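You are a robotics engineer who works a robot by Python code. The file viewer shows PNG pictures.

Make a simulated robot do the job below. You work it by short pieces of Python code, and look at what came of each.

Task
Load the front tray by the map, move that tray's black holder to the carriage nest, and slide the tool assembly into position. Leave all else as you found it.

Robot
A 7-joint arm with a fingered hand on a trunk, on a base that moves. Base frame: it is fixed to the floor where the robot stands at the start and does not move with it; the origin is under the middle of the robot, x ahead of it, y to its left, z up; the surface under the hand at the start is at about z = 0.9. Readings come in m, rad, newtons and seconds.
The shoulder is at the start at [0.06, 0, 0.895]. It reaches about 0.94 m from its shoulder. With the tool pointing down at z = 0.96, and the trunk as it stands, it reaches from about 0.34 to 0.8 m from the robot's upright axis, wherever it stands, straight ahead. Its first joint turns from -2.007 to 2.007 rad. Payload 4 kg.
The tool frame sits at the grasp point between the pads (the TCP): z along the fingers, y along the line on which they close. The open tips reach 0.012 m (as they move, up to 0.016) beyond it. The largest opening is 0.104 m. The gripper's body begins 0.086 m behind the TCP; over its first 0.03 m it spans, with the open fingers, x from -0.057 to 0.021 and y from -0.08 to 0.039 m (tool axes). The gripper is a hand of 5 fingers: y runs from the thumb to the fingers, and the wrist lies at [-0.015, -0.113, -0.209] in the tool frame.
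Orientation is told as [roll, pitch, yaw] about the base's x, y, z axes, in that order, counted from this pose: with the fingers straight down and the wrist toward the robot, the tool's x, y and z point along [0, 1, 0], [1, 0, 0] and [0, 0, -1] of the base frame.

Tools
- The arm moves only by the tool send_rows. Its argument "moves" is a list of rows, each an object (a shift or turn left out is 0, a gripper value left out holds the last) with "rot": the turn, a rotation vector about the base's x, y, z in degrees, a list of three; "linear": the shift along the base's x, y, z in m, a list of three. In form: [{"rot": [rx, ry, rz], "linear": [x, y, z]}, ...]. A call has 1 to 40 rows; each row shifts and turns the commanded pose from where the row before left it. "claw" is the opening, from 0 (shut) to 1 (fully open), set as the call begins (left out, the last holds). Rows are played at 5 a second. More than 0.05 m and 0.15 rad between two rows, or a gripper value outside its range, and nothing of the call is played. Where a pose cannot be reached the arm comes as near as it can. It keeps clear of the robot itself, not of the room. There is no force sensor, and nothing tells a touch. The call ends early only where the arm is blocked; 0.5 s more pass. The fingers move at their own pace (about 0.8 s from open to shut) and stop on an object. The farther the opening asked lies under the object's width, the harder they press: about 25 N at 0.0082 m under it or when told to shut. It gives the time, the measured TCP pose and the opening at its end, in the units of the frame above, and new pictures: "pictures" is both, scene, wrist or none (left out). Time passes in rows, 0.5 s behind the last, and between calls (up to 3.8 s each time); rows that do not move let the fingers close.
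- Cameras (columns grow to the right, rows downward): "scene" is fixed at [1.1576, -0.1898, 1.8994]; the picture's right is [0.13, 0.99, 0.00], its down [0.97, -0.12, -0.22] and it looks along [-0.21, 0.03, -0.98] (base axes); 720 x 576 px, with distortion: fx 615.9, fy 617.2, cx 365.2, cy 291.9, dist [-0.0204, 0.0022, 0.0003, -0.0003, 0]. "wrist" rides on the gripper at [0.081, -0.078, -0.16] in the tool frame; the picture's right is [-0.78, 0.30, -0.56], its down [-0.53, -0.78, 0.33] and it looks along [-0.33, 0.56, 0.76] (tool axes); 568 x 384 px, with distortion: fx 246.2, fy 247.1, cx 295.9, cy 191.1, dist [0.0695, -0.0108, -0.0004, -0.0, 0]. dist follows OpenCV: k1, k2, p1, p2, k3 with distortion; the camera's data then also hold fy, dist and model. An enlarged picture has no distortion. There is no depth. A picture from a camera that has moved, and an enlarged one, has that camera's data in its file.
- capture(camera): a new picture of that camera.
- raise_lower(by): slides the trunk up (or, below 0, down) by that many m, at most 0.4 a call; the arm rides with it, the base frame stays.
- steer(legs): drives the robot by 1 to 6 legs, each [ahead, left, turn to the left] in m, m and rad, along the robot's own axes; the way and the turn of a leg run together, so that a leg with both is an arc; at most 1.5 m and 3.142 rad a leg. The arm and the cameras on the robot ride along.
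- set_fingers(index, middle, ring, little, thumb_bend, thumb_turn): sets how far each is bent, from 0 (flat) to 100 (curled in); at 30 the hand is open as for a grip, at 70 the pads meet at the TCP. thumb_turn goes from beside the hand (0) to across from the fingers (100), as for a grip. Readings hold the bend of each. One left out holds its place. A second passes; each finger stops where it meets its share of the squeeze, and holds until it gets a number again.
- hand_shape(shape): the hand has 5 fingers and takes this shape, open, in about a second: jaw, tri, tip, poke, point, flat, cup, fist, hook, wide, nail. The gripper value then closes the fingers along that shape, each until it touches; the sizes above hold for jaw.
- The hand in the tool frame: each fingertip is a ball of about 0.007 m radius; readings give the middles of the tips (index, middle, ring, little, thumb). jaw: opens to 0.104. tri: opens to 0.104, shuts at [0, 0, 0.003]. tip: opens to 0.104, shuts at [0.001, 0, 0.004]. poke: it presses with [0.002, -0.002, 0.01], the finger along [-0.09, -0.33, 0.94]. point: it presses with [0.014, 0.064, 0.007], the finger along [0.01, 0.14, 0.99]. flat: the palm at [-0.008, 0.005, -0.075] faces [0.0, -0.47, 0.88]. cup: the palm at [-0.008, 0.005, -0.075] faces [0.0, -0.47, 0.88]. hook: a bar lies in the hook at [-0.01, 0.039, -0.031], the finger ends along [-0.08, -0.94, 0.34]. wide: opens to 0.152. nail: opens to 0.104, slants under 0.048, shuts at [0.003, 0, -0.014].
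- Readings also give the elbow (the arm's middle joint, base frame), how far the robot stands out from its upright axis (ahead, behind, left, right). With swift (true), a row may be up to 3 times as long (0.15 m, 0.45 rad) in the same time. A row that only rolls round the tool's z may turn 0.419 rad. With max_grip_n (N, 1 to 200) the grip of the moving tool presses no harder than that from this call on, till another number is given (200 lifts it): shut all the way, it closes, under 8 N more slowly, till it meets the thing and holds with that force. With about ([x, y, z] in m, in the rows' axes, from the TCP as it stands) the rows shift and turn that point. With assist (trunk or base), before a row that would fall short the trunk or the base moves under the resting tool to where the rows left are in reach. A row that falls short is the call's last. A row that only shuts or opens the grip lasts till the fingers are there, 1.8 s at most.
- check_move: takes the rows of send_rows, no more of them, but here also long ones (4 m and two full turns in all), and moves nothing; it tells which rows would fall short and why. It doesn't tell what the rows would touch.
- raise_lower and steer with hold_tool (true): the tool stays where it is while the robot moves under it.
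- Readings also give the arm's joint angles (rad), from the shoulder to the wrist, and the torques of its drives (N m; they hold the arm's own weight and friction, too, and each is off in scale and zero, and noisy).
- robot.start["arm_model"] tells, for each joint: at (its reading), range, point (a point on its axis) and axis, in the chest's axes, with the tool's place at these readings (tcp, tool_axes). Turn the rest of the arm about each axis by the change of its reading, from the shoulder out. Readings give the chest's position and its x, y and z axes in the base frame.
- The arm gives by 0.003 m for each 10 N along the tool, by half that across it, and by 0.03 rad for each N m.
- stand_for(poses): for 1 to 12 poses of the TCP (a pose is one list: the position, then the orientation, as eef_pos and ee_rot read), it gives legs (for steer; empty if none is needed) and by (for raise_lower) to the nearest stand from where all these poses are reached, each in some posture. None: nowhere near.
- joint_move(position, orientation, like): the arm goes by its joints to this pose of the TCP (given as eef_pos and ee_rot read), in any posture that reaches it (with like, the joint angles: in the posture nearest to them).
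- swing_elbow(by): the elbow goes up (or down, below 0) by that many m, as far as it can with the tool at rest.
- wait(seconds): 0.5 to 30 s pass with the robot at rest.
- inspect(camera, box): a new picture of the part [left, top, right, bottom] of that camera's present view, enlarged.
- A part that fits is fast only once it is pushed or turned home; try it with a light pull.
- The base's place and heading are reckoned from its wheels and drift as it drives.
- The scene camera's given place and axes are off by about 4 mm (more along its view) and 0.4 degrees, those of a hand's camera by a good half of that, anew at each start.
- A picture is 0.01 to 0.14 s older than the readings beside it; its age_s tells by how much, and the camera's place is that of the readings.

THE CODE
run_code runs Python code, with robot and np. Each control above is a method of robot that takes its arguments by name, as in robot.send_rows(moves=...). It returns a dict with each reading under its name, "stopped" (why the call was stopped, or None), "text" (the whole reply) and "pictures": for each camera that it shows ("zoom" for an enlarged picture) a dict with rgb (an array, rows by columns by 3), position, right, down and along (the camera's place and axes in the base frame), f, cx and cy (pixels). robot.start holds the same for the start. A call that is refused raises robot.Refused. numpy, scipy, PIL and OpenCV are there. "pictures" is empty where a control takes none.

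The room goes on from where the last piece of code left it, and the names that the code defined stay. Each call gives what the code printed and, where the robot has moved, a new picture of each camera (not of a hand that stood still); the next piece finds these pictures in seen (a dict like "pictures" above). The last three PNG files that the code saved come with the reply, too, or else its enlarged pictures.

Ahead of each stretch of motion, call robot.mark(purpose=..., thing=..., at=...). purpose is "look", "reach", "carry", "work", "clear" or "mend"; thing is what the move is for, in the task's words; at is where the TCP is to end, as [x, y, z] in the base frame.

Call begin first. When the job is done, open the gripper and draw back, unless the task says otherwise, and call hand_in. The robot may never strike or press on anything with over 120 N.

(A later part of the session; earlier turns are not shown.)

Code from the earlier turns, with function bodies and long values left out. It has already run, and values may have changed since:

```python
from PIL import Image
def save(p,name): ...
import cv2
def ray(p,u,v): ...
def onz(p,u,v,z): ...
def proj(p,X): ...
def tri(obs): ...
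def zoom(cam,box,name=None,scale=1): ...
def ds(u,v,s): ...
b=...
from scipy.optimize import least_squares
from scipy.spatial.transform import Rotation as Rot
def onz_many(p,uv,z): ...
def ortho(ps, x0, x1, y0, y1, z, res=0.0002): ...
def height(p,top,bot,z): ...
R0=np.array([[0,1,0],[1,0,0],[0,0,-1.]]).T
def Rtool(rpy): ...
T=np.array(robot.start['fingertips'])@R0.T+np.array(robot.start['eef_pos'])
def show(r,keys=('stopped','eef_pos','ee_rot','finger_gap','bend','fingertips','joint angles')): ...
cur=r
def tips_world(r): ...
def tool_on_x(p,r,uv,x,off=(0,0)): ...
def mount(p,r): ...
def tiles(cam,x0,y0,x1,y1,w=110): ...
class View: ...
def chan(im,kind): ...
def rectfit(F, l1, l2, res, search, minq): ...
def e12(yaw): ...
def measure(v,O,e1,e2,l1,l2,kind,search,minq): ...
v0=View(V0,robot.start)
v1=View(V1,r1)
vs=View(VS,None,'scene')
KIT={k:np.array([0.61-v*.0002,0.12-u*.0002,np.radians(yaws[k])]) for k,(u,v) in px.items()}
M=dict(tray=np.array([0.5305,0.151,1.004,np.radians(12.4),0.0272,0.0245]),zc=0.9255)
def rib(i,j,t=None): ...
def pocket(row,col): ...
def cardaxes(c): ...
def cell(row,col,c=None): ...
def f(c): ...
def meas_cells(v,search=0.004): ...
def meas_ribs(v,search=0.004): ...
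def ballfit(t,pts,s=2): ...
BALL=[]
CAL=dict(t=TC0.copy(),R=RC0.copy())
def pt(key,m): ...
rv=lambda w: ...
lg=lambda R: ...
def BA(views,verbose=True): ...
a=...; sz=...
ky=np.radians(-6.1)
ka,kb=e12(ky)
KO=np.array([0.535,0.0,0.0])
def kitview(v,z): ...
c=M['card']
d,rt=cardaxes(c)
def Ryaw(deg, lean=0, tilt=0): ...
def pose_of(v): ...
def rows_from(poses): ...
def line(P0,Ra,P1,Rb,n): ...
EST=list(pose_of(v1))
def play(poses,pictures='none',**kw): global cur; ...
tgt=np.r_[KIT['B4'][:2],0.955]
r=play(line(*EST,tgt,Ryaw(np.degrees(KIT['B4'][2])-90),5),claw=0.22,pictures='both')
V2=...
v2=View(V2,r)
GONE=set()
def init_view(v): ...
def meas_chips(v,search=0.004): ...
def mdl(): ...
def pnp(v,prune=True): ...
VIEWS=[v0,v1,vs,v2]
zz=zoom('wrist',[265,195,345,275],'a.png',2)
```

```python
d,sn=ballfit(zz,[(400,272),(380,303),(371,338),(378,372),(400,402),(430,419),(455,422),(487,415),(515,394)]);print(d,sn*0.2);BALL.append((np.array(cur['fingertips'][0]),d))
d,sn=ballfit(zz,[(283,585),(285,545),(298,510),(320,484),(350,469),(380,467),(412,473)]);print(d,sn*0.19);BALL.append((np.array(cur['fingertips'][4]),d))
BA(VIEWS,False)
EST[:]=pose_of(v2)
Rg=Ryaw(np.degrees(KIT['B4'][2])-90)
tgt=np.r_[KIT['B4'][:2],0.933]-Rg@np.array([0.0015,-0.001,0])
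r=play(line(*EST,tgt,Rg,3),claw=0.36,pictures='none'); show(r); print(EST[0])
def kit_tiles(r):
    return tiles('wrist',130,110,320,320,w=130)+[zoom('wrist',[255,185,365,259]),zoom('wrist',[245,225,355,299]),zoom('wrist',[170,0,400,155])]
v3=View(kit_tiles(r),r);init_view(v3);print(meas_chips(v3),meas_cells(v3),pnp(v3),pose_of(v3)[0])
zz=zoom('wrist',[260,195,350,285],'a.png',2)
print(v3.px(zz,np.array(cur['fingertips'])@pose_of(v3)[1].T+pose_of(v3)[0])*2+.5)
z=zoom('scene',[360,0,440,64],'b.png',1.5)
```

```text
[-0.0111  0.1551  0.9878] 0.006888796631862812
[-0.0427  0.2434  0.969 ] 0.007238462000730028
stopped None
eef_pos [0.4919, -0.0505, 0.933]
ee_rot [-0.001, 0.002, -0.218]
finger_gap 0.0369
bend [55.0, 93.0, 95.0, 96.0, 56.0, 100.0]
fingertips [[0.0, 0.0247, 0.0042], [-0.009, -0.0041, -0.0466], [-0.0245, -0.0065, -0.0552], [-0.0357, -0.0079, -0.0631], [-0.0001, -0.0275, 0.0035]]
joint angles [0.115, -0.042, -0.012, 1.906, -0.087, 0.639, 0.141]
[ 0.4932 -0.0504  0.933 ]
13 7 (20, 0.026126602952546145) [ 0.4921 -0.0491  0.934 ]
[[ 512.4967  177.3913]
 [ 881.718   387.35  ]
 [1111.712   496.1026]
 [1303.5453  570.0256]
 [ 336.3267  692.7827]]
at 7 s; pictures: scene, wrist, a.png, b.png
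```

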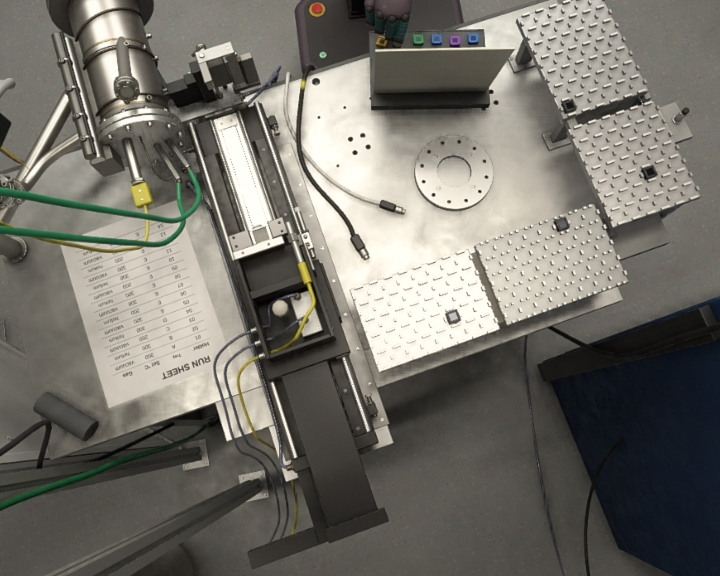

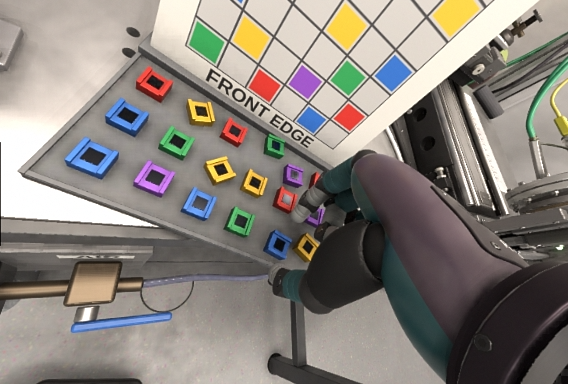

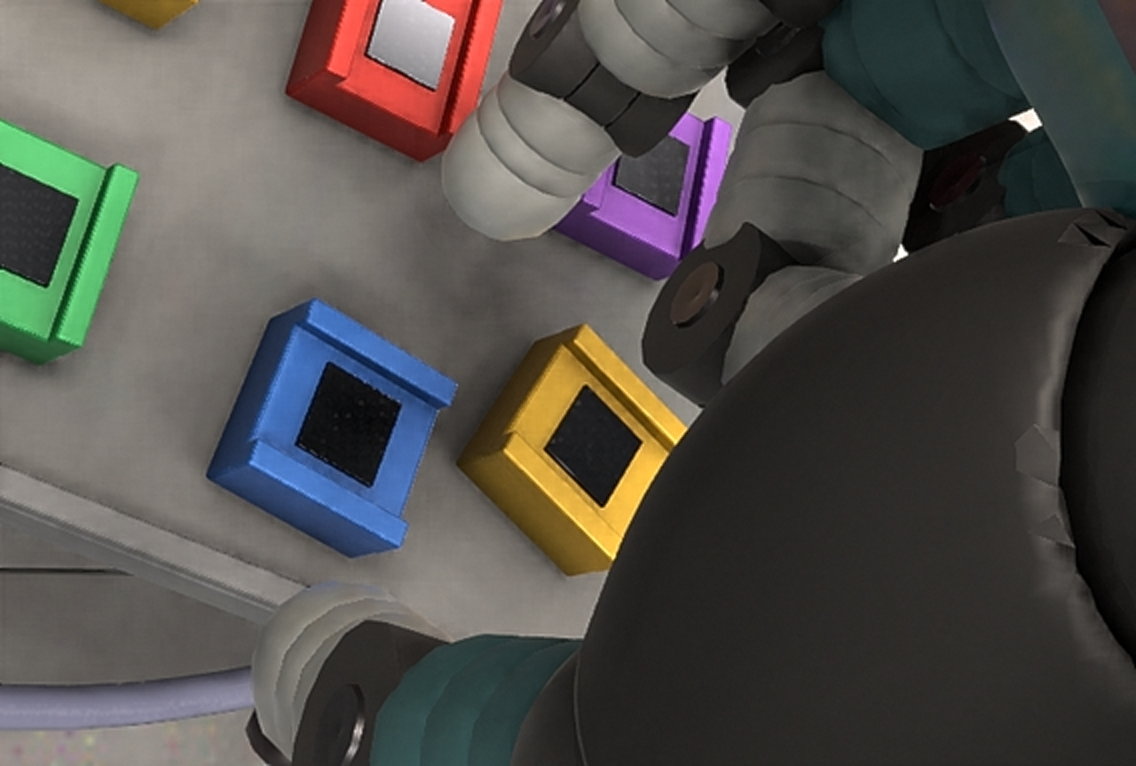

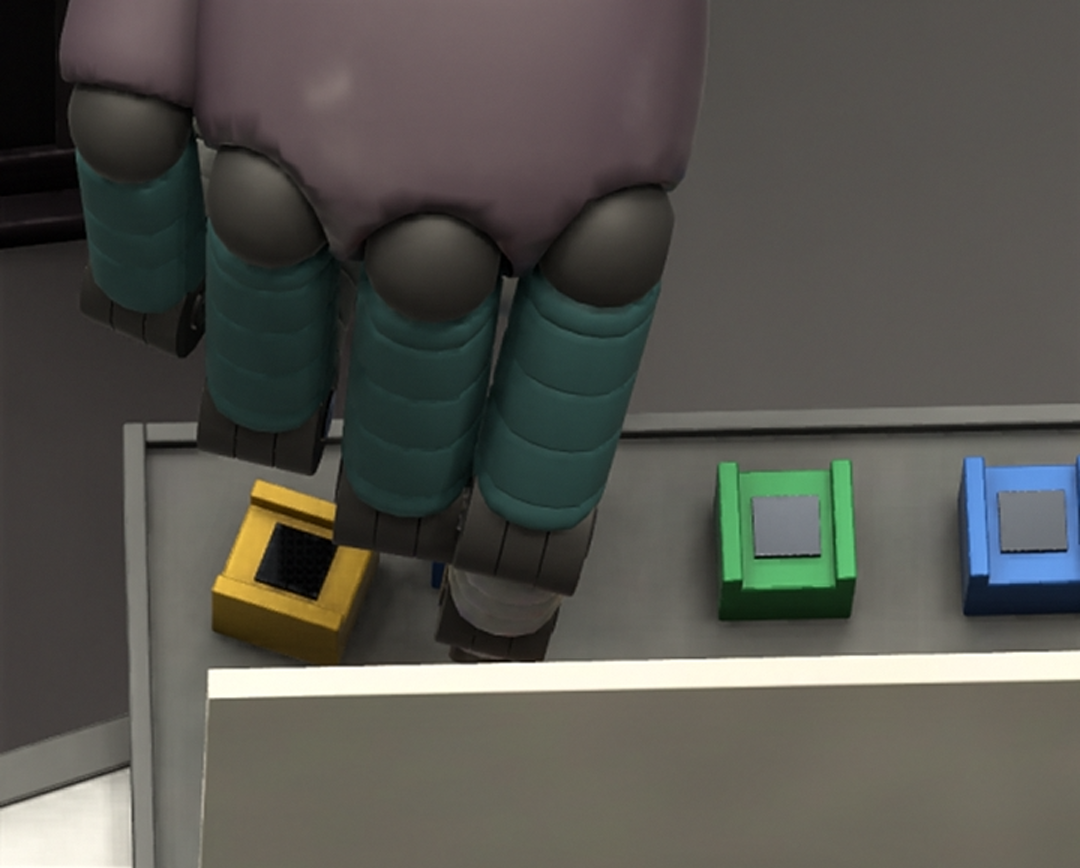

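```python
VIEWS.append(v3);BA(VIEWS)
def drawbox(v,t,img,c,yaw,z0,z1,l1,l2,s=2,col=(255,0,255)):
    a,b=e12(yaw);P=[np.r_[c[:2],z]+i*a*l1/2+j*b*l2/2 for z in (z0,z1) for i,j in ((1,1),(1,-1),(-1,-1),(-1,1))]
    q=((v.px(t,np.array(P))+.5)*s-.5)*16
    for i,j in [(0,1),(1,2),(2,3),(3,0),(4,5),(5,6),(6,7),(7,4),(0,4),(1,5),(2,6),(3,7)]:
        cv2.line(img,tuple(int(x) for x in q[i]),tuple(int(x) for x in q[j]),col,1,cv2.LINE_AA,4)
def big(t,s=2): return cv2.resize(t['rgb'].astype(np.uint8),None,fx=s,fy=s,interpolation=cv2.INTER_CUBIC)
def zat(v,t,uv,XY,s=2):
    u,w=ds(*uv,s);d=v.C@np.array([(u-t['cx'])/t['f'],(w-t['cy'])/t['fy' if 'fy' in t else 'f'],1.]);k=np.dot(XY-v.p[:2],d[:2])/np.dot(d[:2],d[:2]);X=v.p+k*d;return X[2]-M['zc'],np.linalg.norm(X[:2]-XY)
z4=zoom('wrist',[250,222,310,268])
im=big(z4);h=KIT['B4'];drawbox(v3,z4,im,h,h[2],M['zc']-0.0075,M['zc']+0.0013,0.018,0.018);Image.fromarray(im).save('a.png')
z5=zoom('wrist',[210,200,270,246])
im=big(z5);h=KIT['G3'];drawbox(v3,z5,im,h,h[2],M['zc']-0.0075,M['zc']-0.0005,0.018,0.018);Image.fromarray(im).save('b.png')
ims=[]
for v in (v0,v3,vs):
    ims.append(v.patch(np.r_[KO[:2],0.9085]-ka*0.052+kb*0.0,-ka,-kb,0.008,0.02,0.00005,False))
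Image.fromarray(np.vstack(ims)).save('c.png')
```

```text
tray [0.5345 0.1575 1.0002 0.2108 0.0274 0.0247] card [ 0.6191  0.0572  0.9435 -0.1065  0.2447  0.0241  0.026 ] zc 0.9149352012214501 sd [0.9126 0.859  1.4465 1.5524]
mount [ 0.0818 -0.0756 -0.1604] [ 0.0018 -0.0023 -0.0017] sd [0.7565 0.7341 1.3082 1.8095 1.3692 2.281 ] bias [-0.0004 -0.003   0.0002  0.0006 -0.0015  0.0001]
rms 0.026 n 41 [ 0.04 -0.59 -0.52] [-0.7 -0.2 -0.8]
rms 0.020 n 46 [ 0.65 -0.71  0.34] [-0.1 -0.2 -1.5]
rms 0.014 n 51 [1.41 1.92 3.3 ] [-7.8 -4.6  2.2]
rms 0.014 n 20 [-1.12  0.26 -0.52] [0.1 0.6 1.4]
rms 0.015 n 20 [0.12 0.97 0.63] [ 1.  -0.2  1.3]
at 7 s; pictures: a.png, b.png, c.png
```

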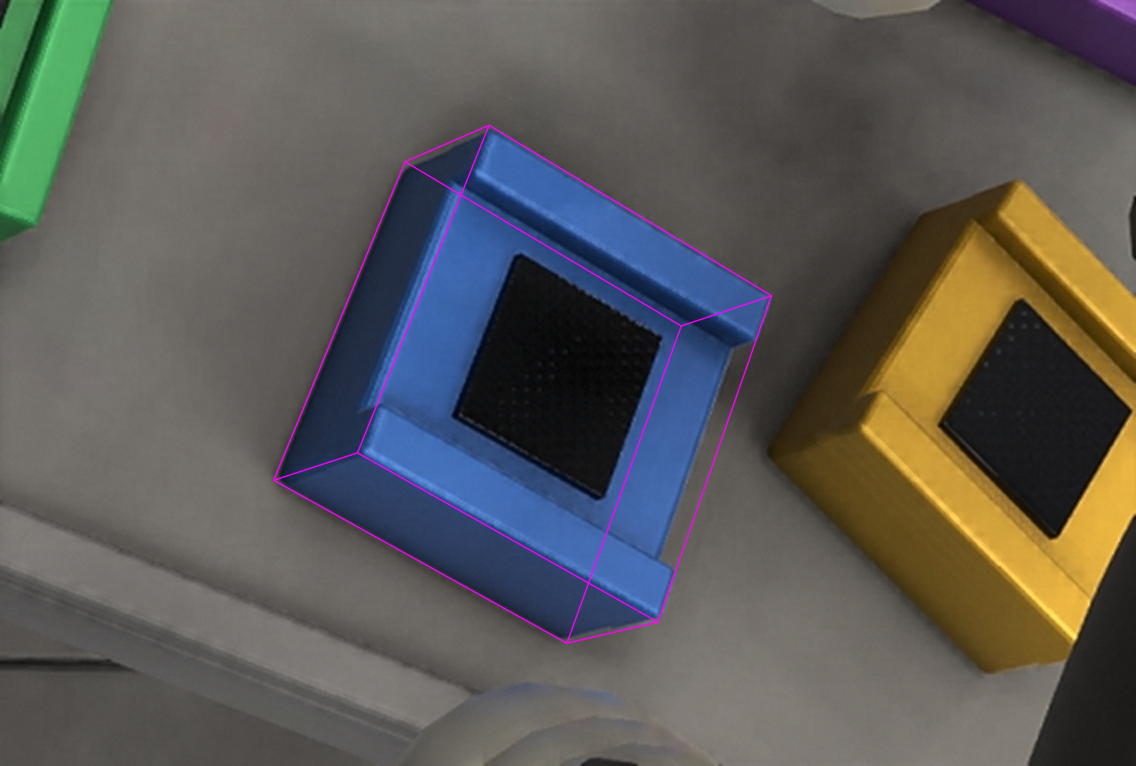

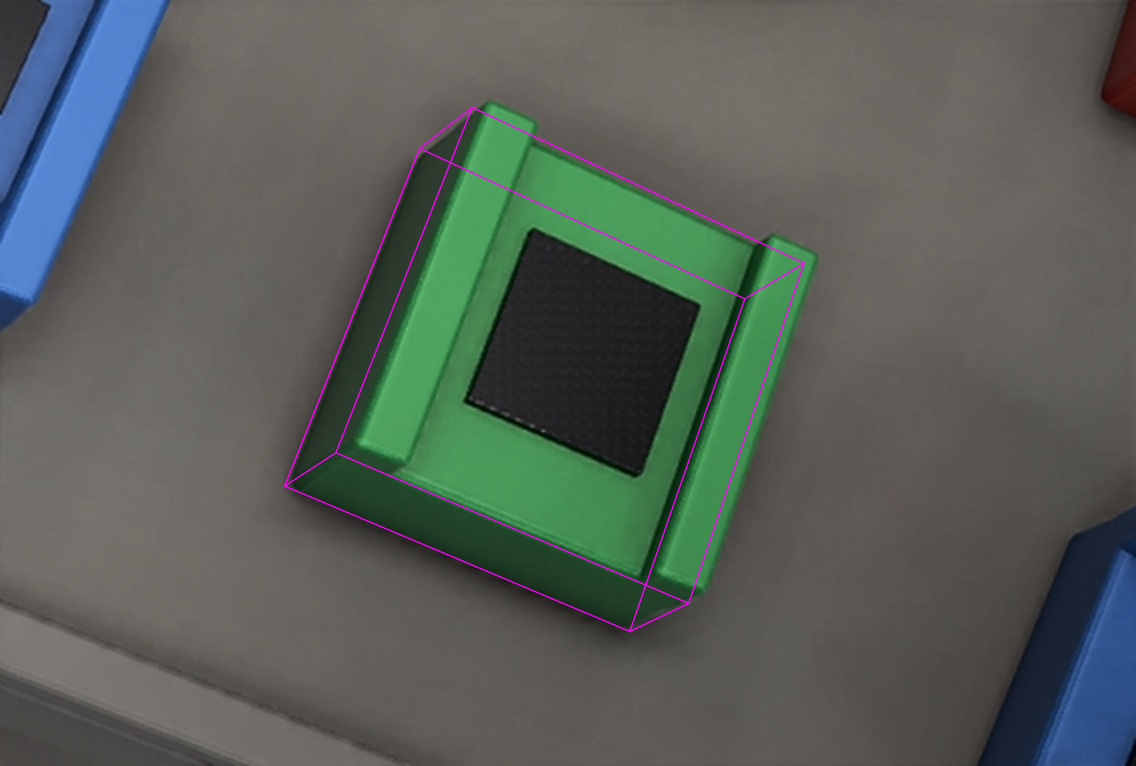

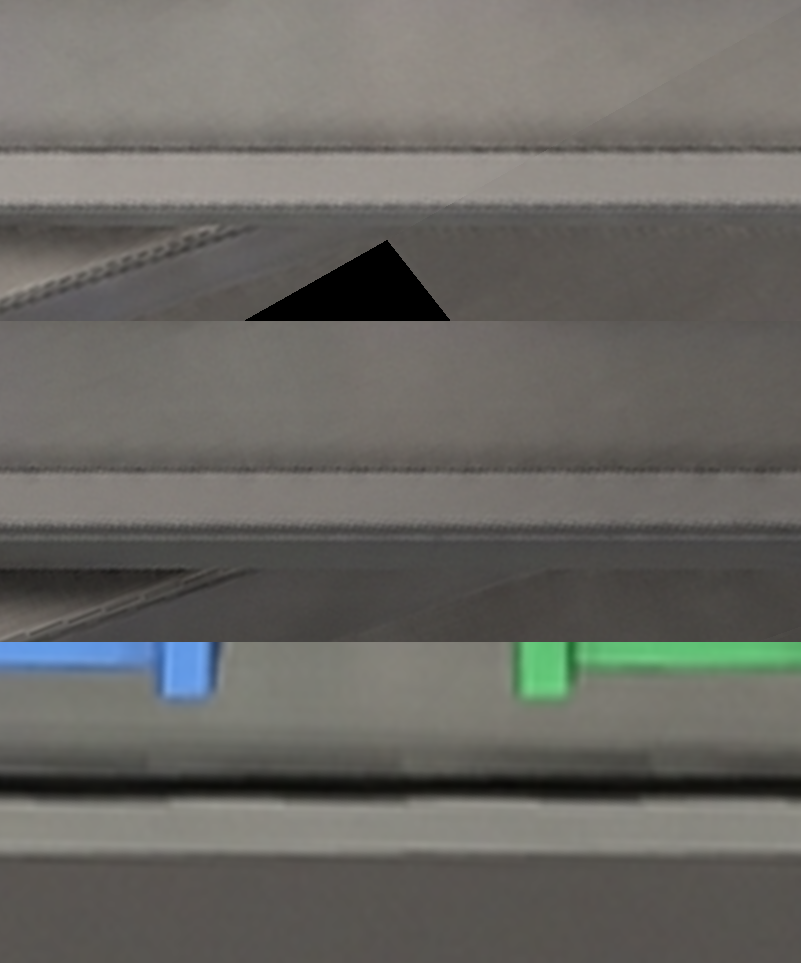

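```python
def floor(): return M['zc']-0.0075
EST[:]=pose_of(v3)
mid=np.array([0.0005,-0.0012,0.0033])
tgt=np.r_[KIT['B4'][:2],floor()+0.0092]-Rg@mid
r=play(line(*EST,tgt+[0,0,0.0085],Rg,1),claw=0.30); show(r)
t=np.array(r['fingertips']);dist=t[0,1]-t[4,1];print(dist)
if 0.0355<dist<0.046:
    r=play(line(*EST,tgt,Rg,2)); show(r)
v4=View(kit_tiles(r),r);init_view(v4);print(meas_chips(v4),meas_cells(v4),pnp(v4),pose_of(v4)[0],tgt)
zz=zoom('wrist',[260,195,350,285],'a.png',2)
print(v4.px(zz,np.array(cur['fingertips'])@pose_of(v4)[1].T+pose_of(v4)[0])*2+.5)
```

```text
!! stopped None err mm [-0.5534  0.2913  3.1648]
stopped None
eef_pos [0.4928, -0.0494, 0.9316]
ee_rot [-0.001, 0.002, -0.218]
finger_gap 0.0298
bend [59.0, 93.0, 95.0, 96.0, 59.0, 100.0]
fingertips [[-0.0004, 0.0206, 0.0026], [-0.0082, -0.0042, -0.0475], [-0.0251, -0.0072, -0.0562], [-0.0357, -0.0079, -0.0631], [-0.0006, -0.0206, 0.0029]]
joint angles [0.117, -0.035, -0.014, 1.911, -0.087, 0.627, 0.14]
0.0412
stopped None
eef_pos [0.4926, -0.0519, 0.9213]
ee_rot [-0.001, 0.002, -0.218]
finger_gap 0.0316
bend [58.0, 93.0, 95.0, 96.0, 58.0, 100.0]
fingertips [[0.0001, 0.0217, 0.0042], [-0.0079, -0.0039, -0.0468], [-0.0244, -0.007, -0.054], [-0.0357, -0.0079, -0.0631], [-0.0011, -0.0234, 0.0026]]
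joint angles [0.117, -0.026, -0.014, 1.929, -0.091, 0.599, 0.145]
11 5 (16, 0.01905477863250609) [ 0.4934 -0.0505  0.9205] [ 0.4934 -0.0497  0.9199]
[[ 502.7951  202.791 ]
 [ 872.0216  376.9051]
 [1094.7377  503.28  ]
 [1300.5228  568.9518]
 [ 367.7799  649.0428]]
at 8 s; pictures: scene, wrist, a.png
```

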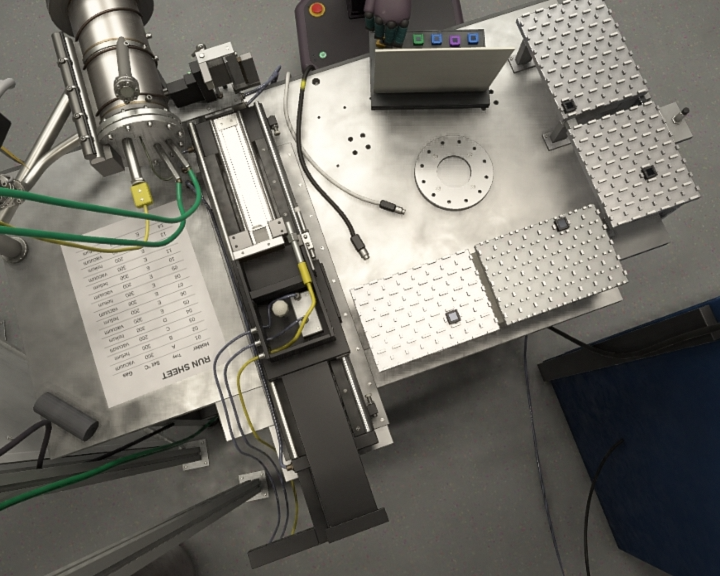

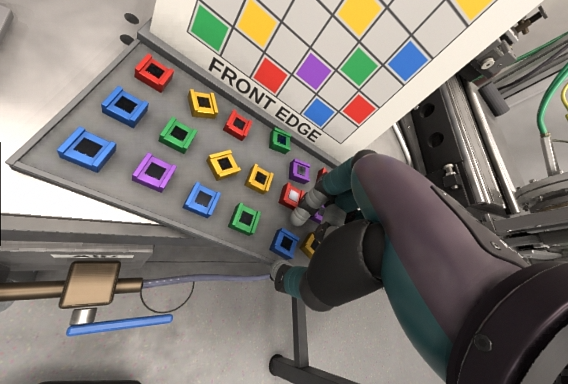

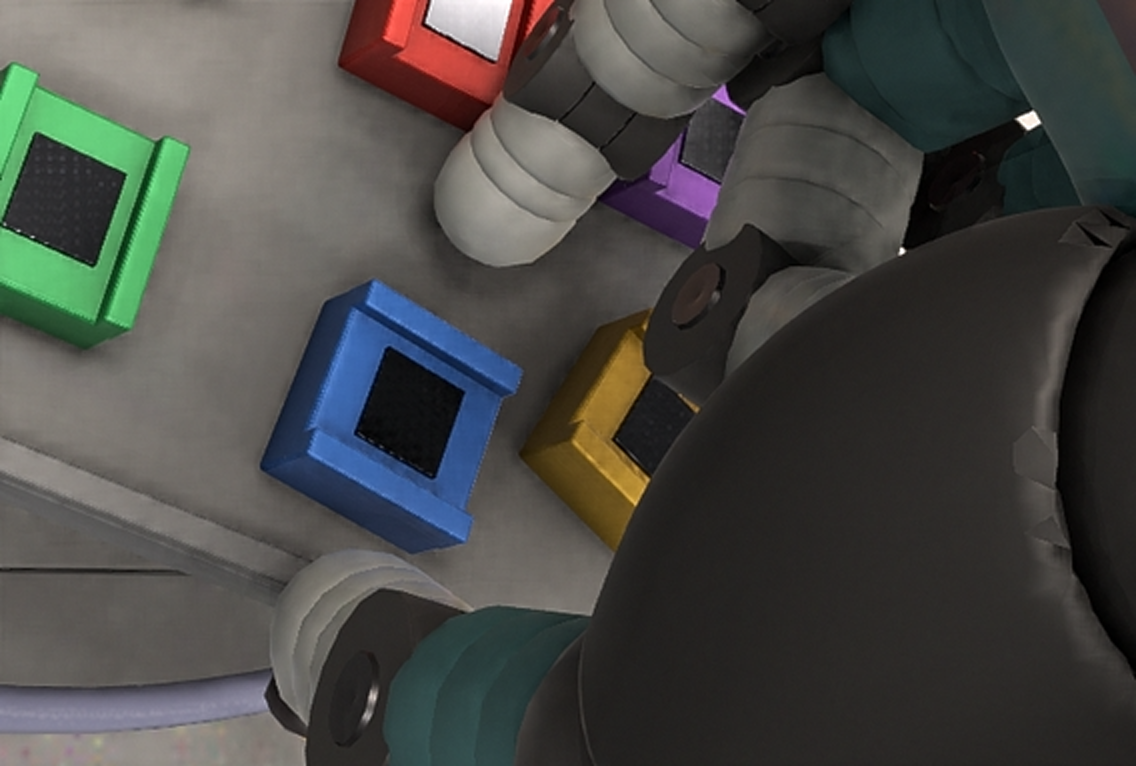

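```python
EST[:]=pose_of(v4)
tgt2=np.r_[KIT['B4'][:2],floor()+0.0086]-Rg@np.array([0.0003,-0.001,0.0032])
ps=line(*EST,tgt2,EST[1],1);ps+= [ps[-1]]*2
r=play(ps,claw=0.0,max_grip_n=5); show(r); print(r['time_s'])
GONE.add('B4')
v5=View(kit_tiles(r),r);init_view(v5);print(meas_chips(v5),meas_cells(v5),pnp(v5),pose_of(v5)[0],tgt2)
zz=zoom('wrist',[260,195,350,285],'a.png',2)
print(v5.px(zz,np.array(cur['fingertips'])@pose_of(v5)[1].T+pose_of(v5)[0])*2+.5)
h=KIT['B4'];print(measure(v5,np.r_[h[:2],M['zc']],*e12(h[2]),0.009,0.009,'unsat',0.004,3))
```

```text
stopped None
eef_pos [0.4924, -0.0483, 0.9215]
ee_rot [-0.001, 0.0, -0.218]
finger_gap 0.013
bend [63.0, 93.0, 95.0, 96.0, 65.0, 100.0]
fingertips [[0.0001, 0.015, 0.0041], [-0.0075, -0.0036, -0.0485], [-0.0253, -0.0066, -0.0557], [-0.0373, -0.0078, -0.0615], [-0.0001, -0.0159, 0.0039]]
joint angles [0.113, -0.028, -0.01, 1.93, -0.096, 0.599, 0.154]
9.5
11 5 (16, 0.020767575935083604) [ 0.4929 -0.0485  0.9205] [ 0.4932 -0.0495  0.9192]
[[ 482.6688  261.2955]
 [ 885.0274  366.3695]
 [1122.1332  500.5527]
 [1296.29    580.0835]
 [ 379.4503  563.5173]]
{'n': array([-0.0285,  0.2059]), 'o': (np.float64(0.00021991051754495175), np.float64(-0.000785285670281985)), 's': (np.float64(0.009188706549830807), np.float64(0.009074382370879272)), 'ang': np.float64(0.010105131330931019), 'X': array([ 0.4931, -0.0489,  0.9149])}
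at 10 s; pictures: scene, wrist, a.png
```

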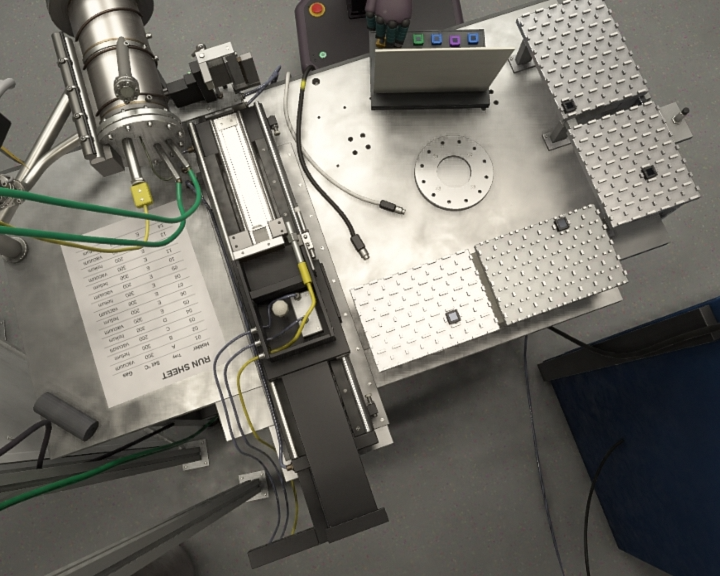

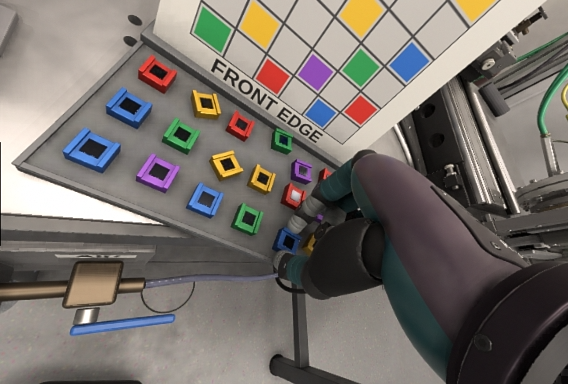

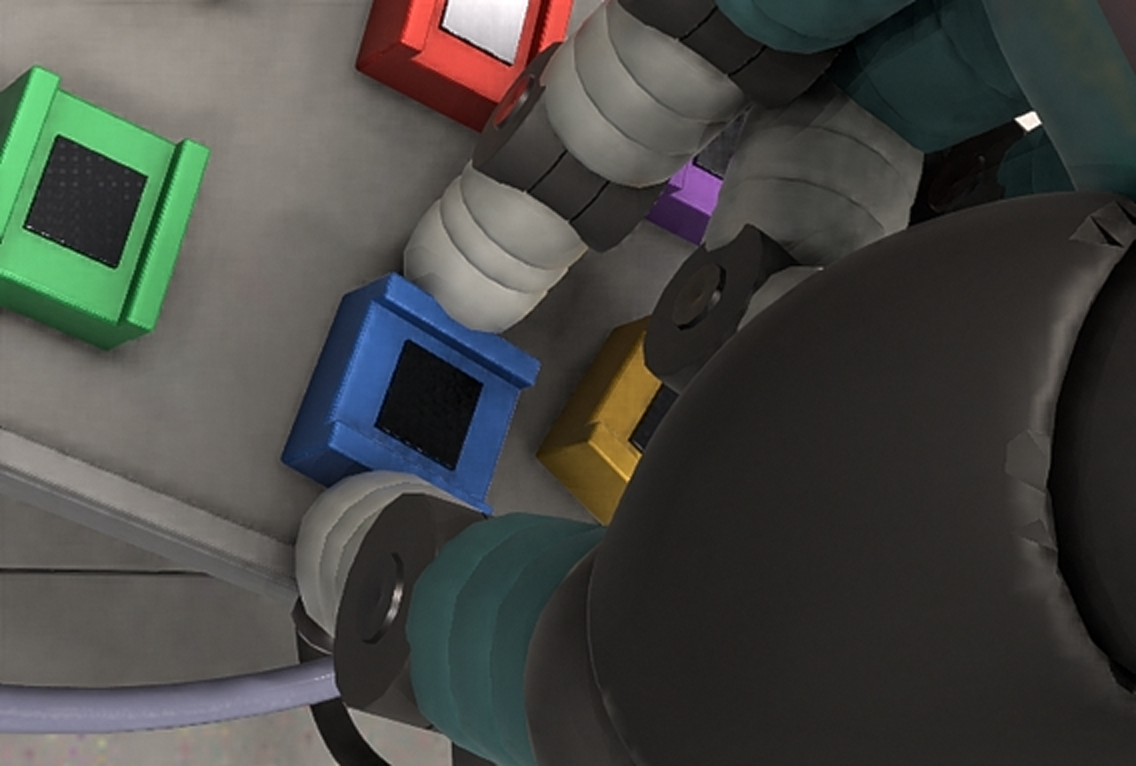

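```python
VIEWS+= [v4,v5]
def held(v,h,z):
    m=measure(v,np.r_[h[:2],z],*e12(h[2]),0.009,0.009,'unsat',0.004,3)
    return m
m=held(v5,KIT['B4'],M['zc']); HELD=dict(q=v5.C.T@(m['X']-v5.p),e=v5.C.T@e12(KIT['B4'][2]+m['ang'])[0],up=v5.C.T@np.array([0,0,1.]))
print('chip in tool',CAL['R']@HELD['q']+CAL['t'])
hs=zoom('scene',[355,0,435,64],'a.png',1.5)
hw=zoom('wrist',[260,135,430,320],'b.png',2)
```

```text
chip in tool [-0.0004  0.0002  0.0056]
at 10 s; pictures: a.png, b.png
```

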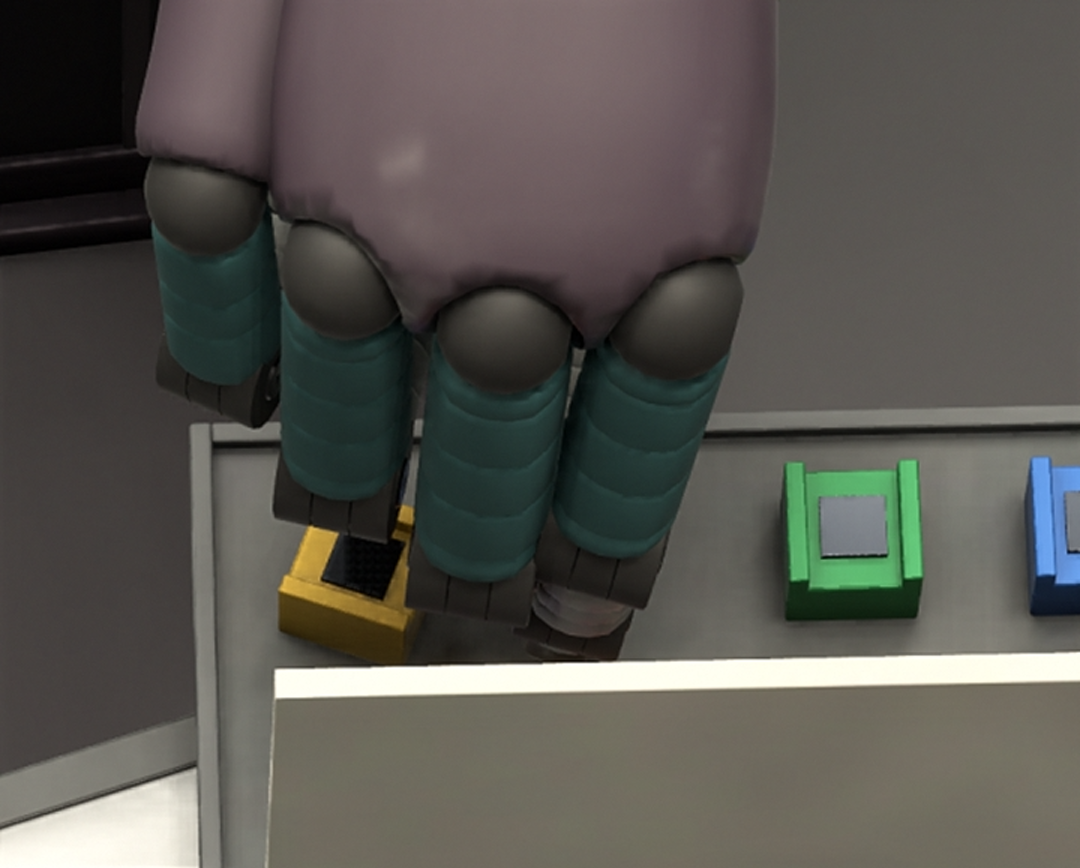

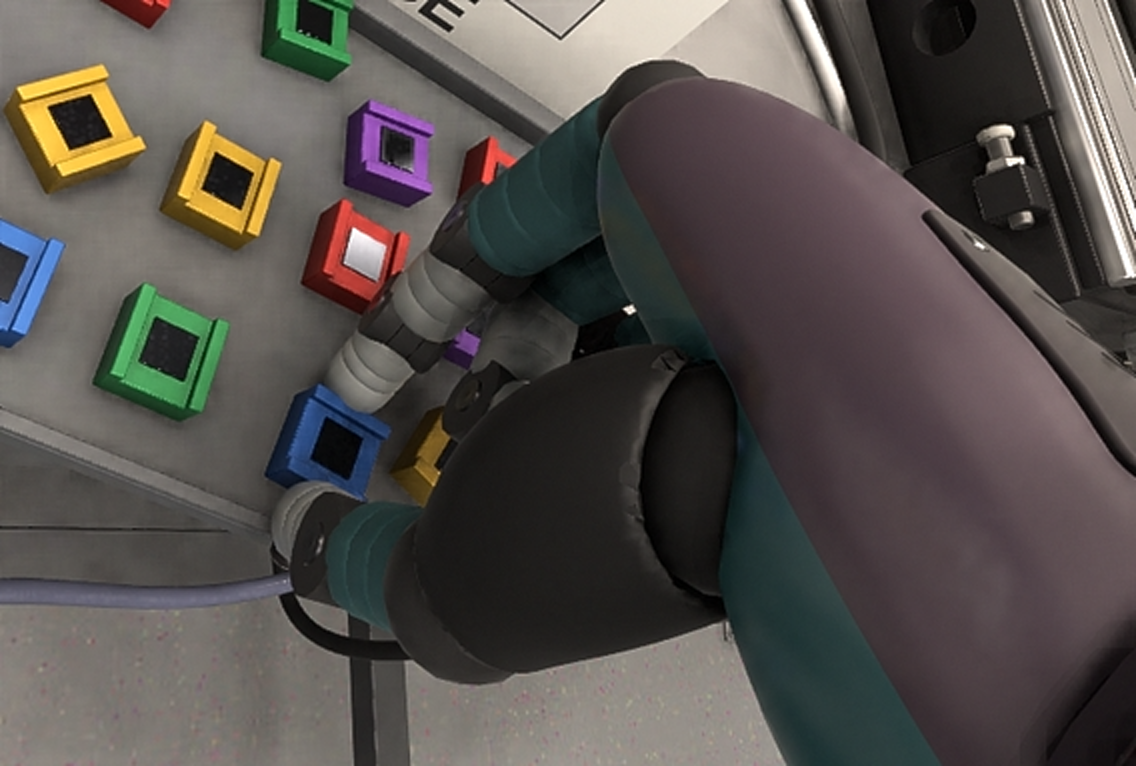

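```python
def vray(v,t,uv,s):
    u,w=ds(*uv,s);d=v.C@np.array([(u-t['cx'])/t['f'],(w-t['cy'])/t['f'],1.]);return v.p.copy(),d/np.linalg.norm(d)
def trirays(rs):
    A=np.zeros((3,3));b=np.zeros(3)
    for o,d in rs: Mx=np.eye(3)-np.outer(d,d);A+=Mx;b+=Mx@o
    X=np.linalg.solve(A,b);return X,[round(float(np.linalg.norm(np.cross(X-o,d))*1e3),2) for o,d in rs]
P5,R5=pose_of(v5)
def totool(o,d): return R5.T@(o-P5),R5.T@d
def sc(uv): return totool(*vray(vs,hs,uv,1.5))
def wr(uv,off=0):
    o,d=totool(*vray(v5,hw,uv,2));return o-np.array([off,0,0]),d
print('idx MCP',trirays([sc((677,318)),wr((665,128))]))
print('idx PIP',trirays([sc((600,555)),wr((454,227),0.008)]))
print('idx DIP',trirays([sc((575,620)),wr((380,312),0.0075)]))
print('mid DIP disc', wr((470,395)), 'at x=-0.001',[ (lambda o,d:o+d*(x-o[0])/d[0])(*wr((470,395))) for x in (0,-0.001,-0.002)])
print('thumb DIP',[ (lambda o,d:o+d*(x-o[0])/d[0])(*wr((317,545))) for x in (0.008,0.009,0.01)])
for nm,uv in dict(mMCP=(503,335),rMCP=(340,278),lMCP=(205,198),mPIP=(472,570),rPIP=(340,490),lPIP=(218,378)).items():
    o,d=sc(uv);print(nm,[ (o+d*(y-o[1])/d[1]).round(4) for y in (0.01,0.02,0.03)])
```

```text
idx MCP (array([ 0.0102,  0.0296, -0.0774]), [1.12, 1.12])
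idx PIP (array([ 0.0032,  0.0313, -0.0304]), [0.93, 0.93])
idx DIP (array([ 0.0002,  0.0241, -0.0056]), [1.41, 1.41])
mid DIP disc (array([ 0.0818, -0.0756, -0.1604]), array([-0.4833,  0.4574,  0.7465])) at x=-0.001 [array([ 0.    ,  0.0018, -0.034 ]), array([-0.001 ,  0.0027, -0.0325]), array([-0.002 ,  0.0037, -0.0309])]
thumb DIP [array([ 0.008 , -0.0255, -0.016 ]), array([ 0.009 , -0.0261, -0.0179]), array([ 0.01  , -0.0268, -0.0199])]
mMCP [array([-0.0107,  0.01  , -0.043 ]), array([-0.0104,  0.02  , -0.0571]), array([-0.0102,  0.03  , -0.0711])]
rMCP [array([-0.0318,  0.01  , -0.052 ]), array([-0.0312,  0.02  , -0.0659]), array([-0.0306,  0.03  , -0.0798])]
lMCP [array([-0.0491,  0.01  , -0.0656]), array([-0.0482,  0.02  , -0.0793]), array([-0.0474,  0.03  , -0.093 ])]
mPIP [array([-0.013,  0.01 ,  0.007]), array([-0.0127,  0.02  , -0.0077]), array([-0.0123,  0.03  , -0.0225])]
rPIP [array([-0.031 ,  0.01  , -0.0082]), array([-0.0304,  0.02  , -0.0227]), array([-0.0298,  0.03  , -0.0373])]
lPIP [array([-0.0473,  0.01  , -0.0298]), array([-0.0465,  0.02  , -0.044 ]), array([-0.0457,  0.03  , -0.0583])]
at 10 s; pictures: none, as the robot has not moved
```

```python
def hand_spheres(open_half=0.0155):
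    d=open_half-0.0155;S=[]
    def cap(a,b,ra,rb,n=4):
        for k in np.linspace(0,1,n): S.append(np.r_[np.array(a)*(1-k)+np.array(b)*k,ra*(1-k)+rb*k])
    ch=[[(0.010,0.029,-0.076,.011),(0.004,0.031+.5*d,-0.034,.0095),(0.001,0.023+.8*d,-0.012,.0085),(0,0.0155+d,0.004,.007)],
        [(-0.010,0.029,-0.071,.011),(-0.012,0.031,-0.026,.0098),(-0.010,0.004,-0.031,.009),(-0.008,-0.004,-0.048,.007)],
        [(-0.031,0.027,-0.075,.011),(-0.030,0.028,-0.034,.0095),(-0.027,0.002,-0.037,.009),(-0.025,-0.007,-0.056,.007)],
        [(-0.048,0.022,-0.082,.010),(-0.046,0.021,-0.045,.009),(-0.04,0,-0.045,.009),(-0.036,-0.008,-0.062,.007)],
        [(0,-0.03,-0.08,.022),(0,-0.033-.5*d,-0.045,.013),(0,-0.026-.8*d,-0.018,.0105),(0,-0.016-d,0.0035,.0075)]]
    for c in ch:
        for a,b in zip(c[:-1],c[1:]): cap(a[:3],b[:3],a[3],b[3])
    for x in (0.008,-0.017,-0.043): cap((x,0.02,-0.082),(x*0.8-0.003,-0.045,-0.125),.016,.02,5)
    cap((-0.015,-0.06,-0.14),(-0.015,-0.113,-0.209),.045,.055,4)
    cap((0.081,-0.078,-0.16),(0.03,-0.09,-0.18),.028,.025,3)
    return np.array(S)
def boxdist(P,c,ax,half):
    q=np.abs((P-c)@np.array(ax).T)-half
    return np.linalg.norm(np.clip(q,0,None),axis=1)+np.clip(q.max(1),None,0)
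def obstacles():
    d,rt=cardaxes(M['card']);n=np.cross(d,rt);n=n*np.sign(n[0]);a,b=e12(M['tray'][3]);Z=np.array([0,0,1.])
    O={'card':(cell(3,2.5)+0.002*n,[d,rt,n],np.array([0.112,0.101,0.002])),
       'tray':(rib(3.5,2.5)-0.05*Z,[a,b,Z],np.array([0.099,0.077,0.05])),
       'tray2':(rib(11.2,2.5)-0.05*Z,[a,b,Z],np.array([0.099,0.077,0.05])),
       'table':(np.array([0.85,0,floor()-0.05]),np.eye(3),np.array([0.40,0.5,0.05])),
       'stop':(np.array([0.565,-0.375,0.98]),[a,b,Z],np.array([0.06,0.085,0.085]))}
    return O
def clearance(poses,open_half=0.0155,sub=3):
    S=hand_spheres(open_half);O=obstacles();out={k:9 for k in O}
    for A,B in zip(poses[:-1],poses[1:]) if len(poses)>1 else [(poses[0],poses[0])]:
        for k in np.linspace(0,1,sub):
            R=rv(lg(B[1]@A[1].T)*k)@A[1];P=S[:,:3]@R.T+A[0]*(1-k)+B[0]*k
            for nm,o in O.items(): out[nm]=min(out[nm],float((boxdist(P,*o)-S[:,3]).min()))
    return {k:round(x*1e3,1) for k,x in out.items()}
def path(W,Ra,Rb,vmax=0.042,v0=0.006,v1=0.004,acc=0.014,rot=(0.1,0.85)):
    W=np.array(W,float);Q=W
    for _ in range(4):
        N=[Q[0]]
        for i,(a,b) in enumerate(zip(Q[:-1],Q[1:])):
            if i>0: N.append(.75*a+.25*b)
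            if i<len(Q)-2: N.append(.25*a+.75*b)
        Q=np.array(N+[Q[-1]])
    s=np.r_[0,np.cumsum(np.linalg.norm(np.diff(Q,axis=0),axis=1))];L=s[-1];w=lg(Rb@Ra.T);ang=np.linalg.norm(w)
    ss=np.linspace(0,L,600);k=np.clip((ss/L-rot[0])/(rot[1]-rot[0]),0,1);k=0.6*k+0.4*(3*k*k-2*k**3)
    v=np.minimum(vmax,np.minimum(np.sqrt(v0**2+2*acc*ss),np.sqrt(v1**2+2*acc*0.6*(L-ss))))
    v=np.minimum(v,0.14/np.maximum(np.gradient(k,ss)*ang,1e-6))
    T=np.r_[0,np.cumsum(np.diff(ss)/(.5*(v[1:]+v[:-1])))];n=int(np.ceil(T[-1]))
    sr=np.interp(np.linspace(0,T[-1],n+1),T,ss)
    return [(np.array([np.interp(x,s,Q[:,i]) for i in range(3)]),rv(w*np.interp(x,ss,k))@Ra) for x in sr]
CMD=[P5.copy(),R5.copy()]   # commanded pose, up to a constant offset
HIST=[]
def play(poses,**kw):
    global cur
    rows=rows_from([tuple(CMD)]+list(poses[1:]))
    r=robot.send_rows(moves=rows,**kw)
    cur=r; CMD[0],CMD[1]=poses[-1][0].copy(),poses[-1][1].copy()
    err=np.array(r['eef_pos'])-CMD[0]
    HIST.append(dict(cmd=(CMD[0].copy(),CMD[1].copy()),r=r,d=poses[-1][0]-poses[-2][0],v=None))
    if r['stopped'] or np.linalg.norm(err)>0.004: print('!! stopped',r['stopped'],'err mm',err*1e3, r['text'][:300])
    return r
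def chip_tool(): return CAL['R']@HELD['q']+CAL['t']
def place_pose(row,col,R,bottom):
    # tool position with the held holder's bottom at `bottom` over the pocket floor
    c=pocket(row,col)+np.array([0,0,-0.005+bottom+0.0075]); return c-R@chip_tool()
ty=np.degrees(M['tray'][3])
e=R5.T@v5.C@HELD['e'];rel=(np.degrees(np.arctan2(*(R0@e)[[1,0]]))+45)%90-45;print('rel yaw',rel)
Rp=Ryaw(ty-rel);H=place_pose(6,4,Rp,0.011)
Z=np.array([0,0,1.])
ps=path([CMD[0],CMD[0]+0.06*Z,np.array([0.505,0.05,1.045]),H+0.035*Z,H],CMD[1],Rp)
print(len(ps),clearance(ps[2:-2]),H)
print(robot.check_move(moves=rows_from(ps))['text'])
```

```text
rel yaw 0.5609472296825118
13 {'card': 81.4, 'tray': 29.2, 'tray2': 167.7, 'table': 36.6, 'stop': 186.9} [0.5424 0.1848 1.0193]
every row is in reach
fingertips at the last pose, as now bent (base frame): [[0.557, 0.186, 1.014], [0.54, 0.175, 1.066], [0.541, 0.158, 1.074], [0.542, 0.146, 1.08], [0.527, 0.18, 1.014]]
at 10 s; pictures: scene, wrist
```

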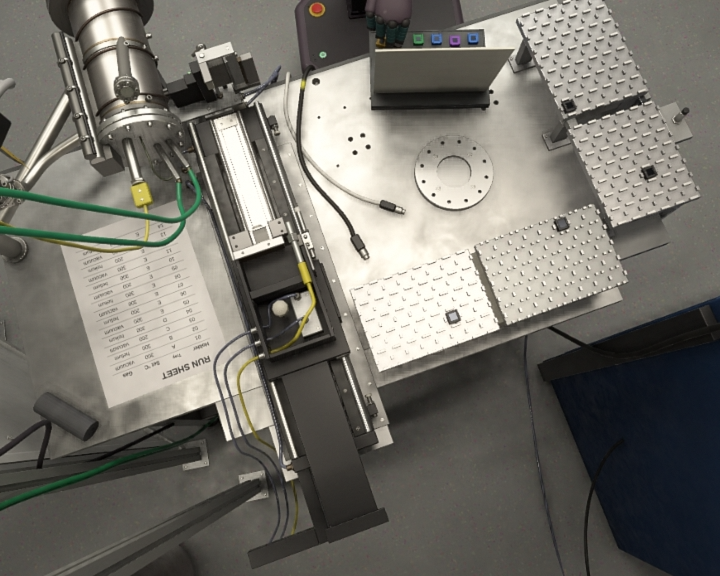

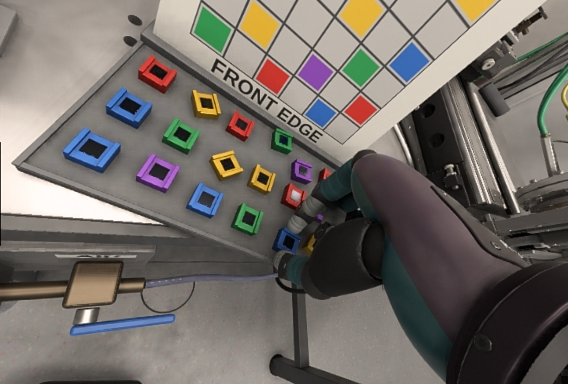

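```python
def at(p): return [round(float(x),4) for x in p]
robot.mark(purpose='carry',thing='blue holder to the front tray',at=at(place_pose(6,4,Rp,0.003)))
r=play(ps); show(r)
def tray_tiles(r):
    return tiles('wrist',110,90,350,330,w=140)+[zoom('wrist',[245,205,340,269])]
def held_now(v,search=0.003):
    # the chip in the hand, taken to lie at the height it had when gripped
    X=v.p+v.C@HELD['q'];e=v.C@HELD['e'];up=v.C@HELD['up']
    return measure(v,X,e,np.cross(up,e),0.009,0.009,'unsat',search,3)
v6=View(tray_tiles(r),r);HIST[-1]['v']=v6;init_view(v6);print(meas_ribs(v6,0.004),pnp(v6),meas_ribs(v6,0.0012),pnp(v6),pose_of(v6)[0],CMD[0])
print(held_now(v6))
Image.fromarray(big(v6.t[-1])).save('a.png')
```

```text
stopped None
eef_pos [0.5421, 0.1834, 1.0177]
ee_rot [0.004, 0.0, 0.201]
finger_gap 0.0133
bend [64.0, 99.0, 100.0, 100.0, 65.0, 100.0]
fingertips [[0.0001, 0.015, 0.0041], [-0.0076, -0.0025, -0.057], [-0.0245, -0.0057, -0.0638], [-0.0374, -0.006, -0.0689], [0.0001, -0.0153, 0.0032]]
joint angles [-0.171, 0.148, 0.23, 1.464, -0.183, 0.901, 0.255]
32 (30, 0.032947640206636056) 34 (33, 0.03164972918159846) [0.5424 0.1837 1.0178] [0.5424 0.1848 1.0193]
{'n': array([-0.0278,  0.2041]), 'o': (np.float64(-9.206266012338916e-06), np.float64(-0.0004002524399775112)), 's': (np.float64(0.009225485165346237), np.float64(0.009085683374041842)), 'ang': np.float64(0.007739866229311832), 'X': array([0.5431, 0.1835, 1.0122])}
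at 13 s; pictures: scene, wrist, a.png
```

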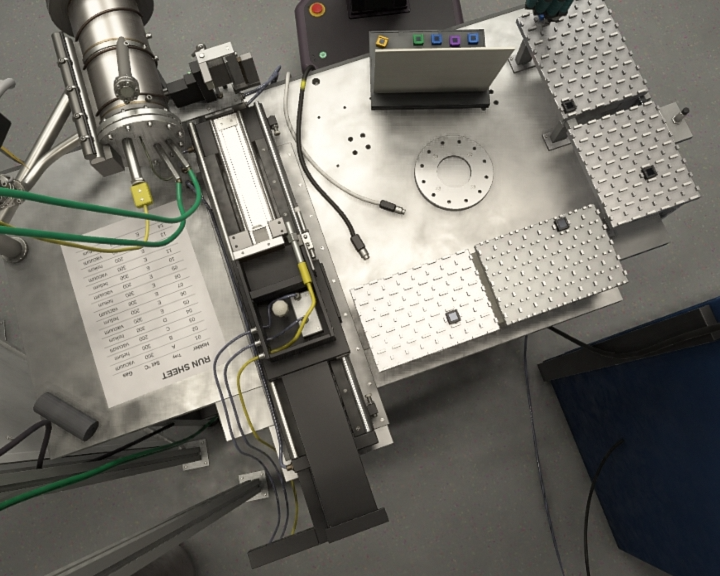

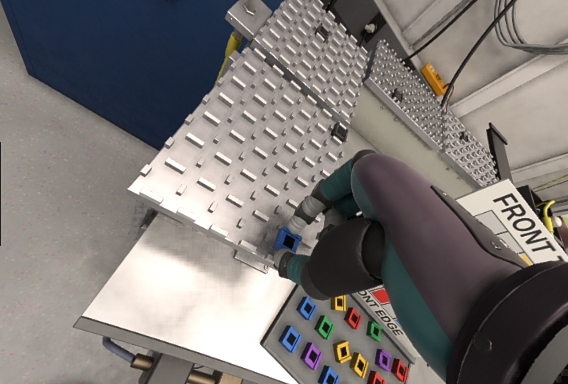

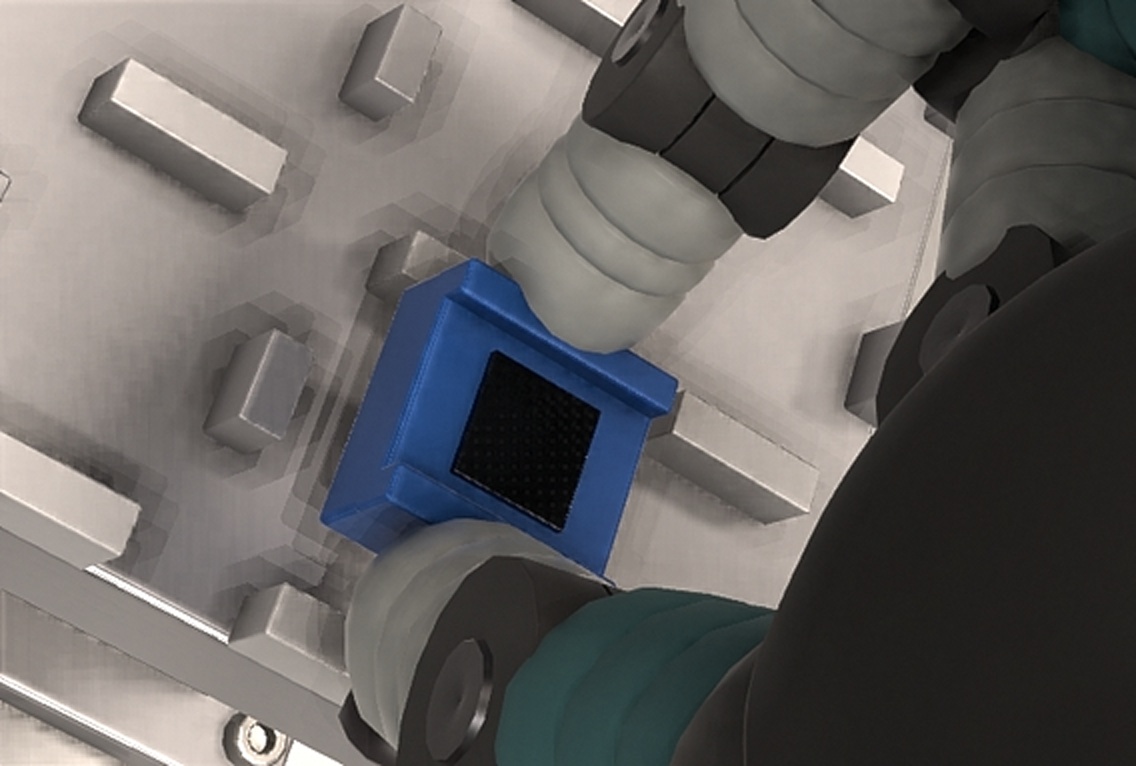

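```python
v6.t+=tiles('wrist',270,290,420,384,w=150);GONE.add('B4');meas_chips(v6,0.002);print(pnp(v6))
VIEWS.append(v6);BA(VIEWS)
def report_held(v,row,col,upd=True):
    m=held_now(v)
    if m is None: print('held chip not found');return None
    if upd:
        HELD['q']=v.C.T@(m['X']-v.p); up=v.C@HELD['up']; HELD['e']=v.C.T@rv(up*m['ang'])@v.C@HELD['e']
    a,b=e12(M['tray'][3]);d=m['X']-pocket(row,col);e=v.C@HELD['e']
    dy=(np.degrees(np.arctan2(e[1],e[0])-M['tray'][3])+45)%90-45
    o=np.array([d@a,d@b,d[2]+0.005-0.0075])
    print('held: du %.2f dv %.2f bottom %.2f yaw %.1f | slip %.2f %.2f size %.2f %.2f'%(*(o*1e3),dy,m['o'][0]*1e3,m['o'][1]*1e3,m['s'][0]*1e3,m['s'][1]*1e3))
    return o,dy
o,dy=report_held(v6,6,4)
a,b=e12(M['tray'][3])
T=CMD[0]-o[0]*a-o[1]*b+(0.0028-o[2])*Z;Rn=rv(-Z*np.radians(dy))@CMD[1]
ps=[tuple(CMD),(np.r_[T[:2],CMD[0][2]*0.7+T[2]*0.3],Rn),(np.r_[T[:2],CMD[0][2]*0.3+T[2]*0.7],Rn),(T,Rn)]
r=play(ps);show(r)
v7=View(tray_tiles(r),r);HIST[-1]['v']=v7;init_view(v7);print(meas_ribs(v7,0.003),pnp(v7),pose_of(v7)[0],CMD[0])
report_held(v7,6,4,False)
Image.fromarray(big(v7.t[-1])).save('a.png')
```

```text
Traceback (most recent call last):
  File "code34", line 2, in <module>
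    v6.t+=tiles('wrist',270,290,420,384,w=150);GONE.add('B4');meas_chips(v6,0.002);print(pnp(v6))
          ~~~~~^^^^^^^^^^^^^^^^^^^^^^^^^^^^^^^
  File "code19", line 14, in tiles
    out.append(zoom(cam,[xx,yy,xx+w,yy+h]))
               ~~~~^^^^^^^^^^^^^^^^^^^^^^^
  File "code7", line 28, in zoom
    z=robot.inspect(camera=cam,box=[int(b) for b in box])['pictures']['zoom']
      ~~~~~~~~~~~~~^^^^^^^^^^^^^^^^^^^^^^^^^^^^^^^^^^^^^^
Refused: 391 is not a number from 0 to 384
at 13 s; pictures: none, as the robot has not moved
```

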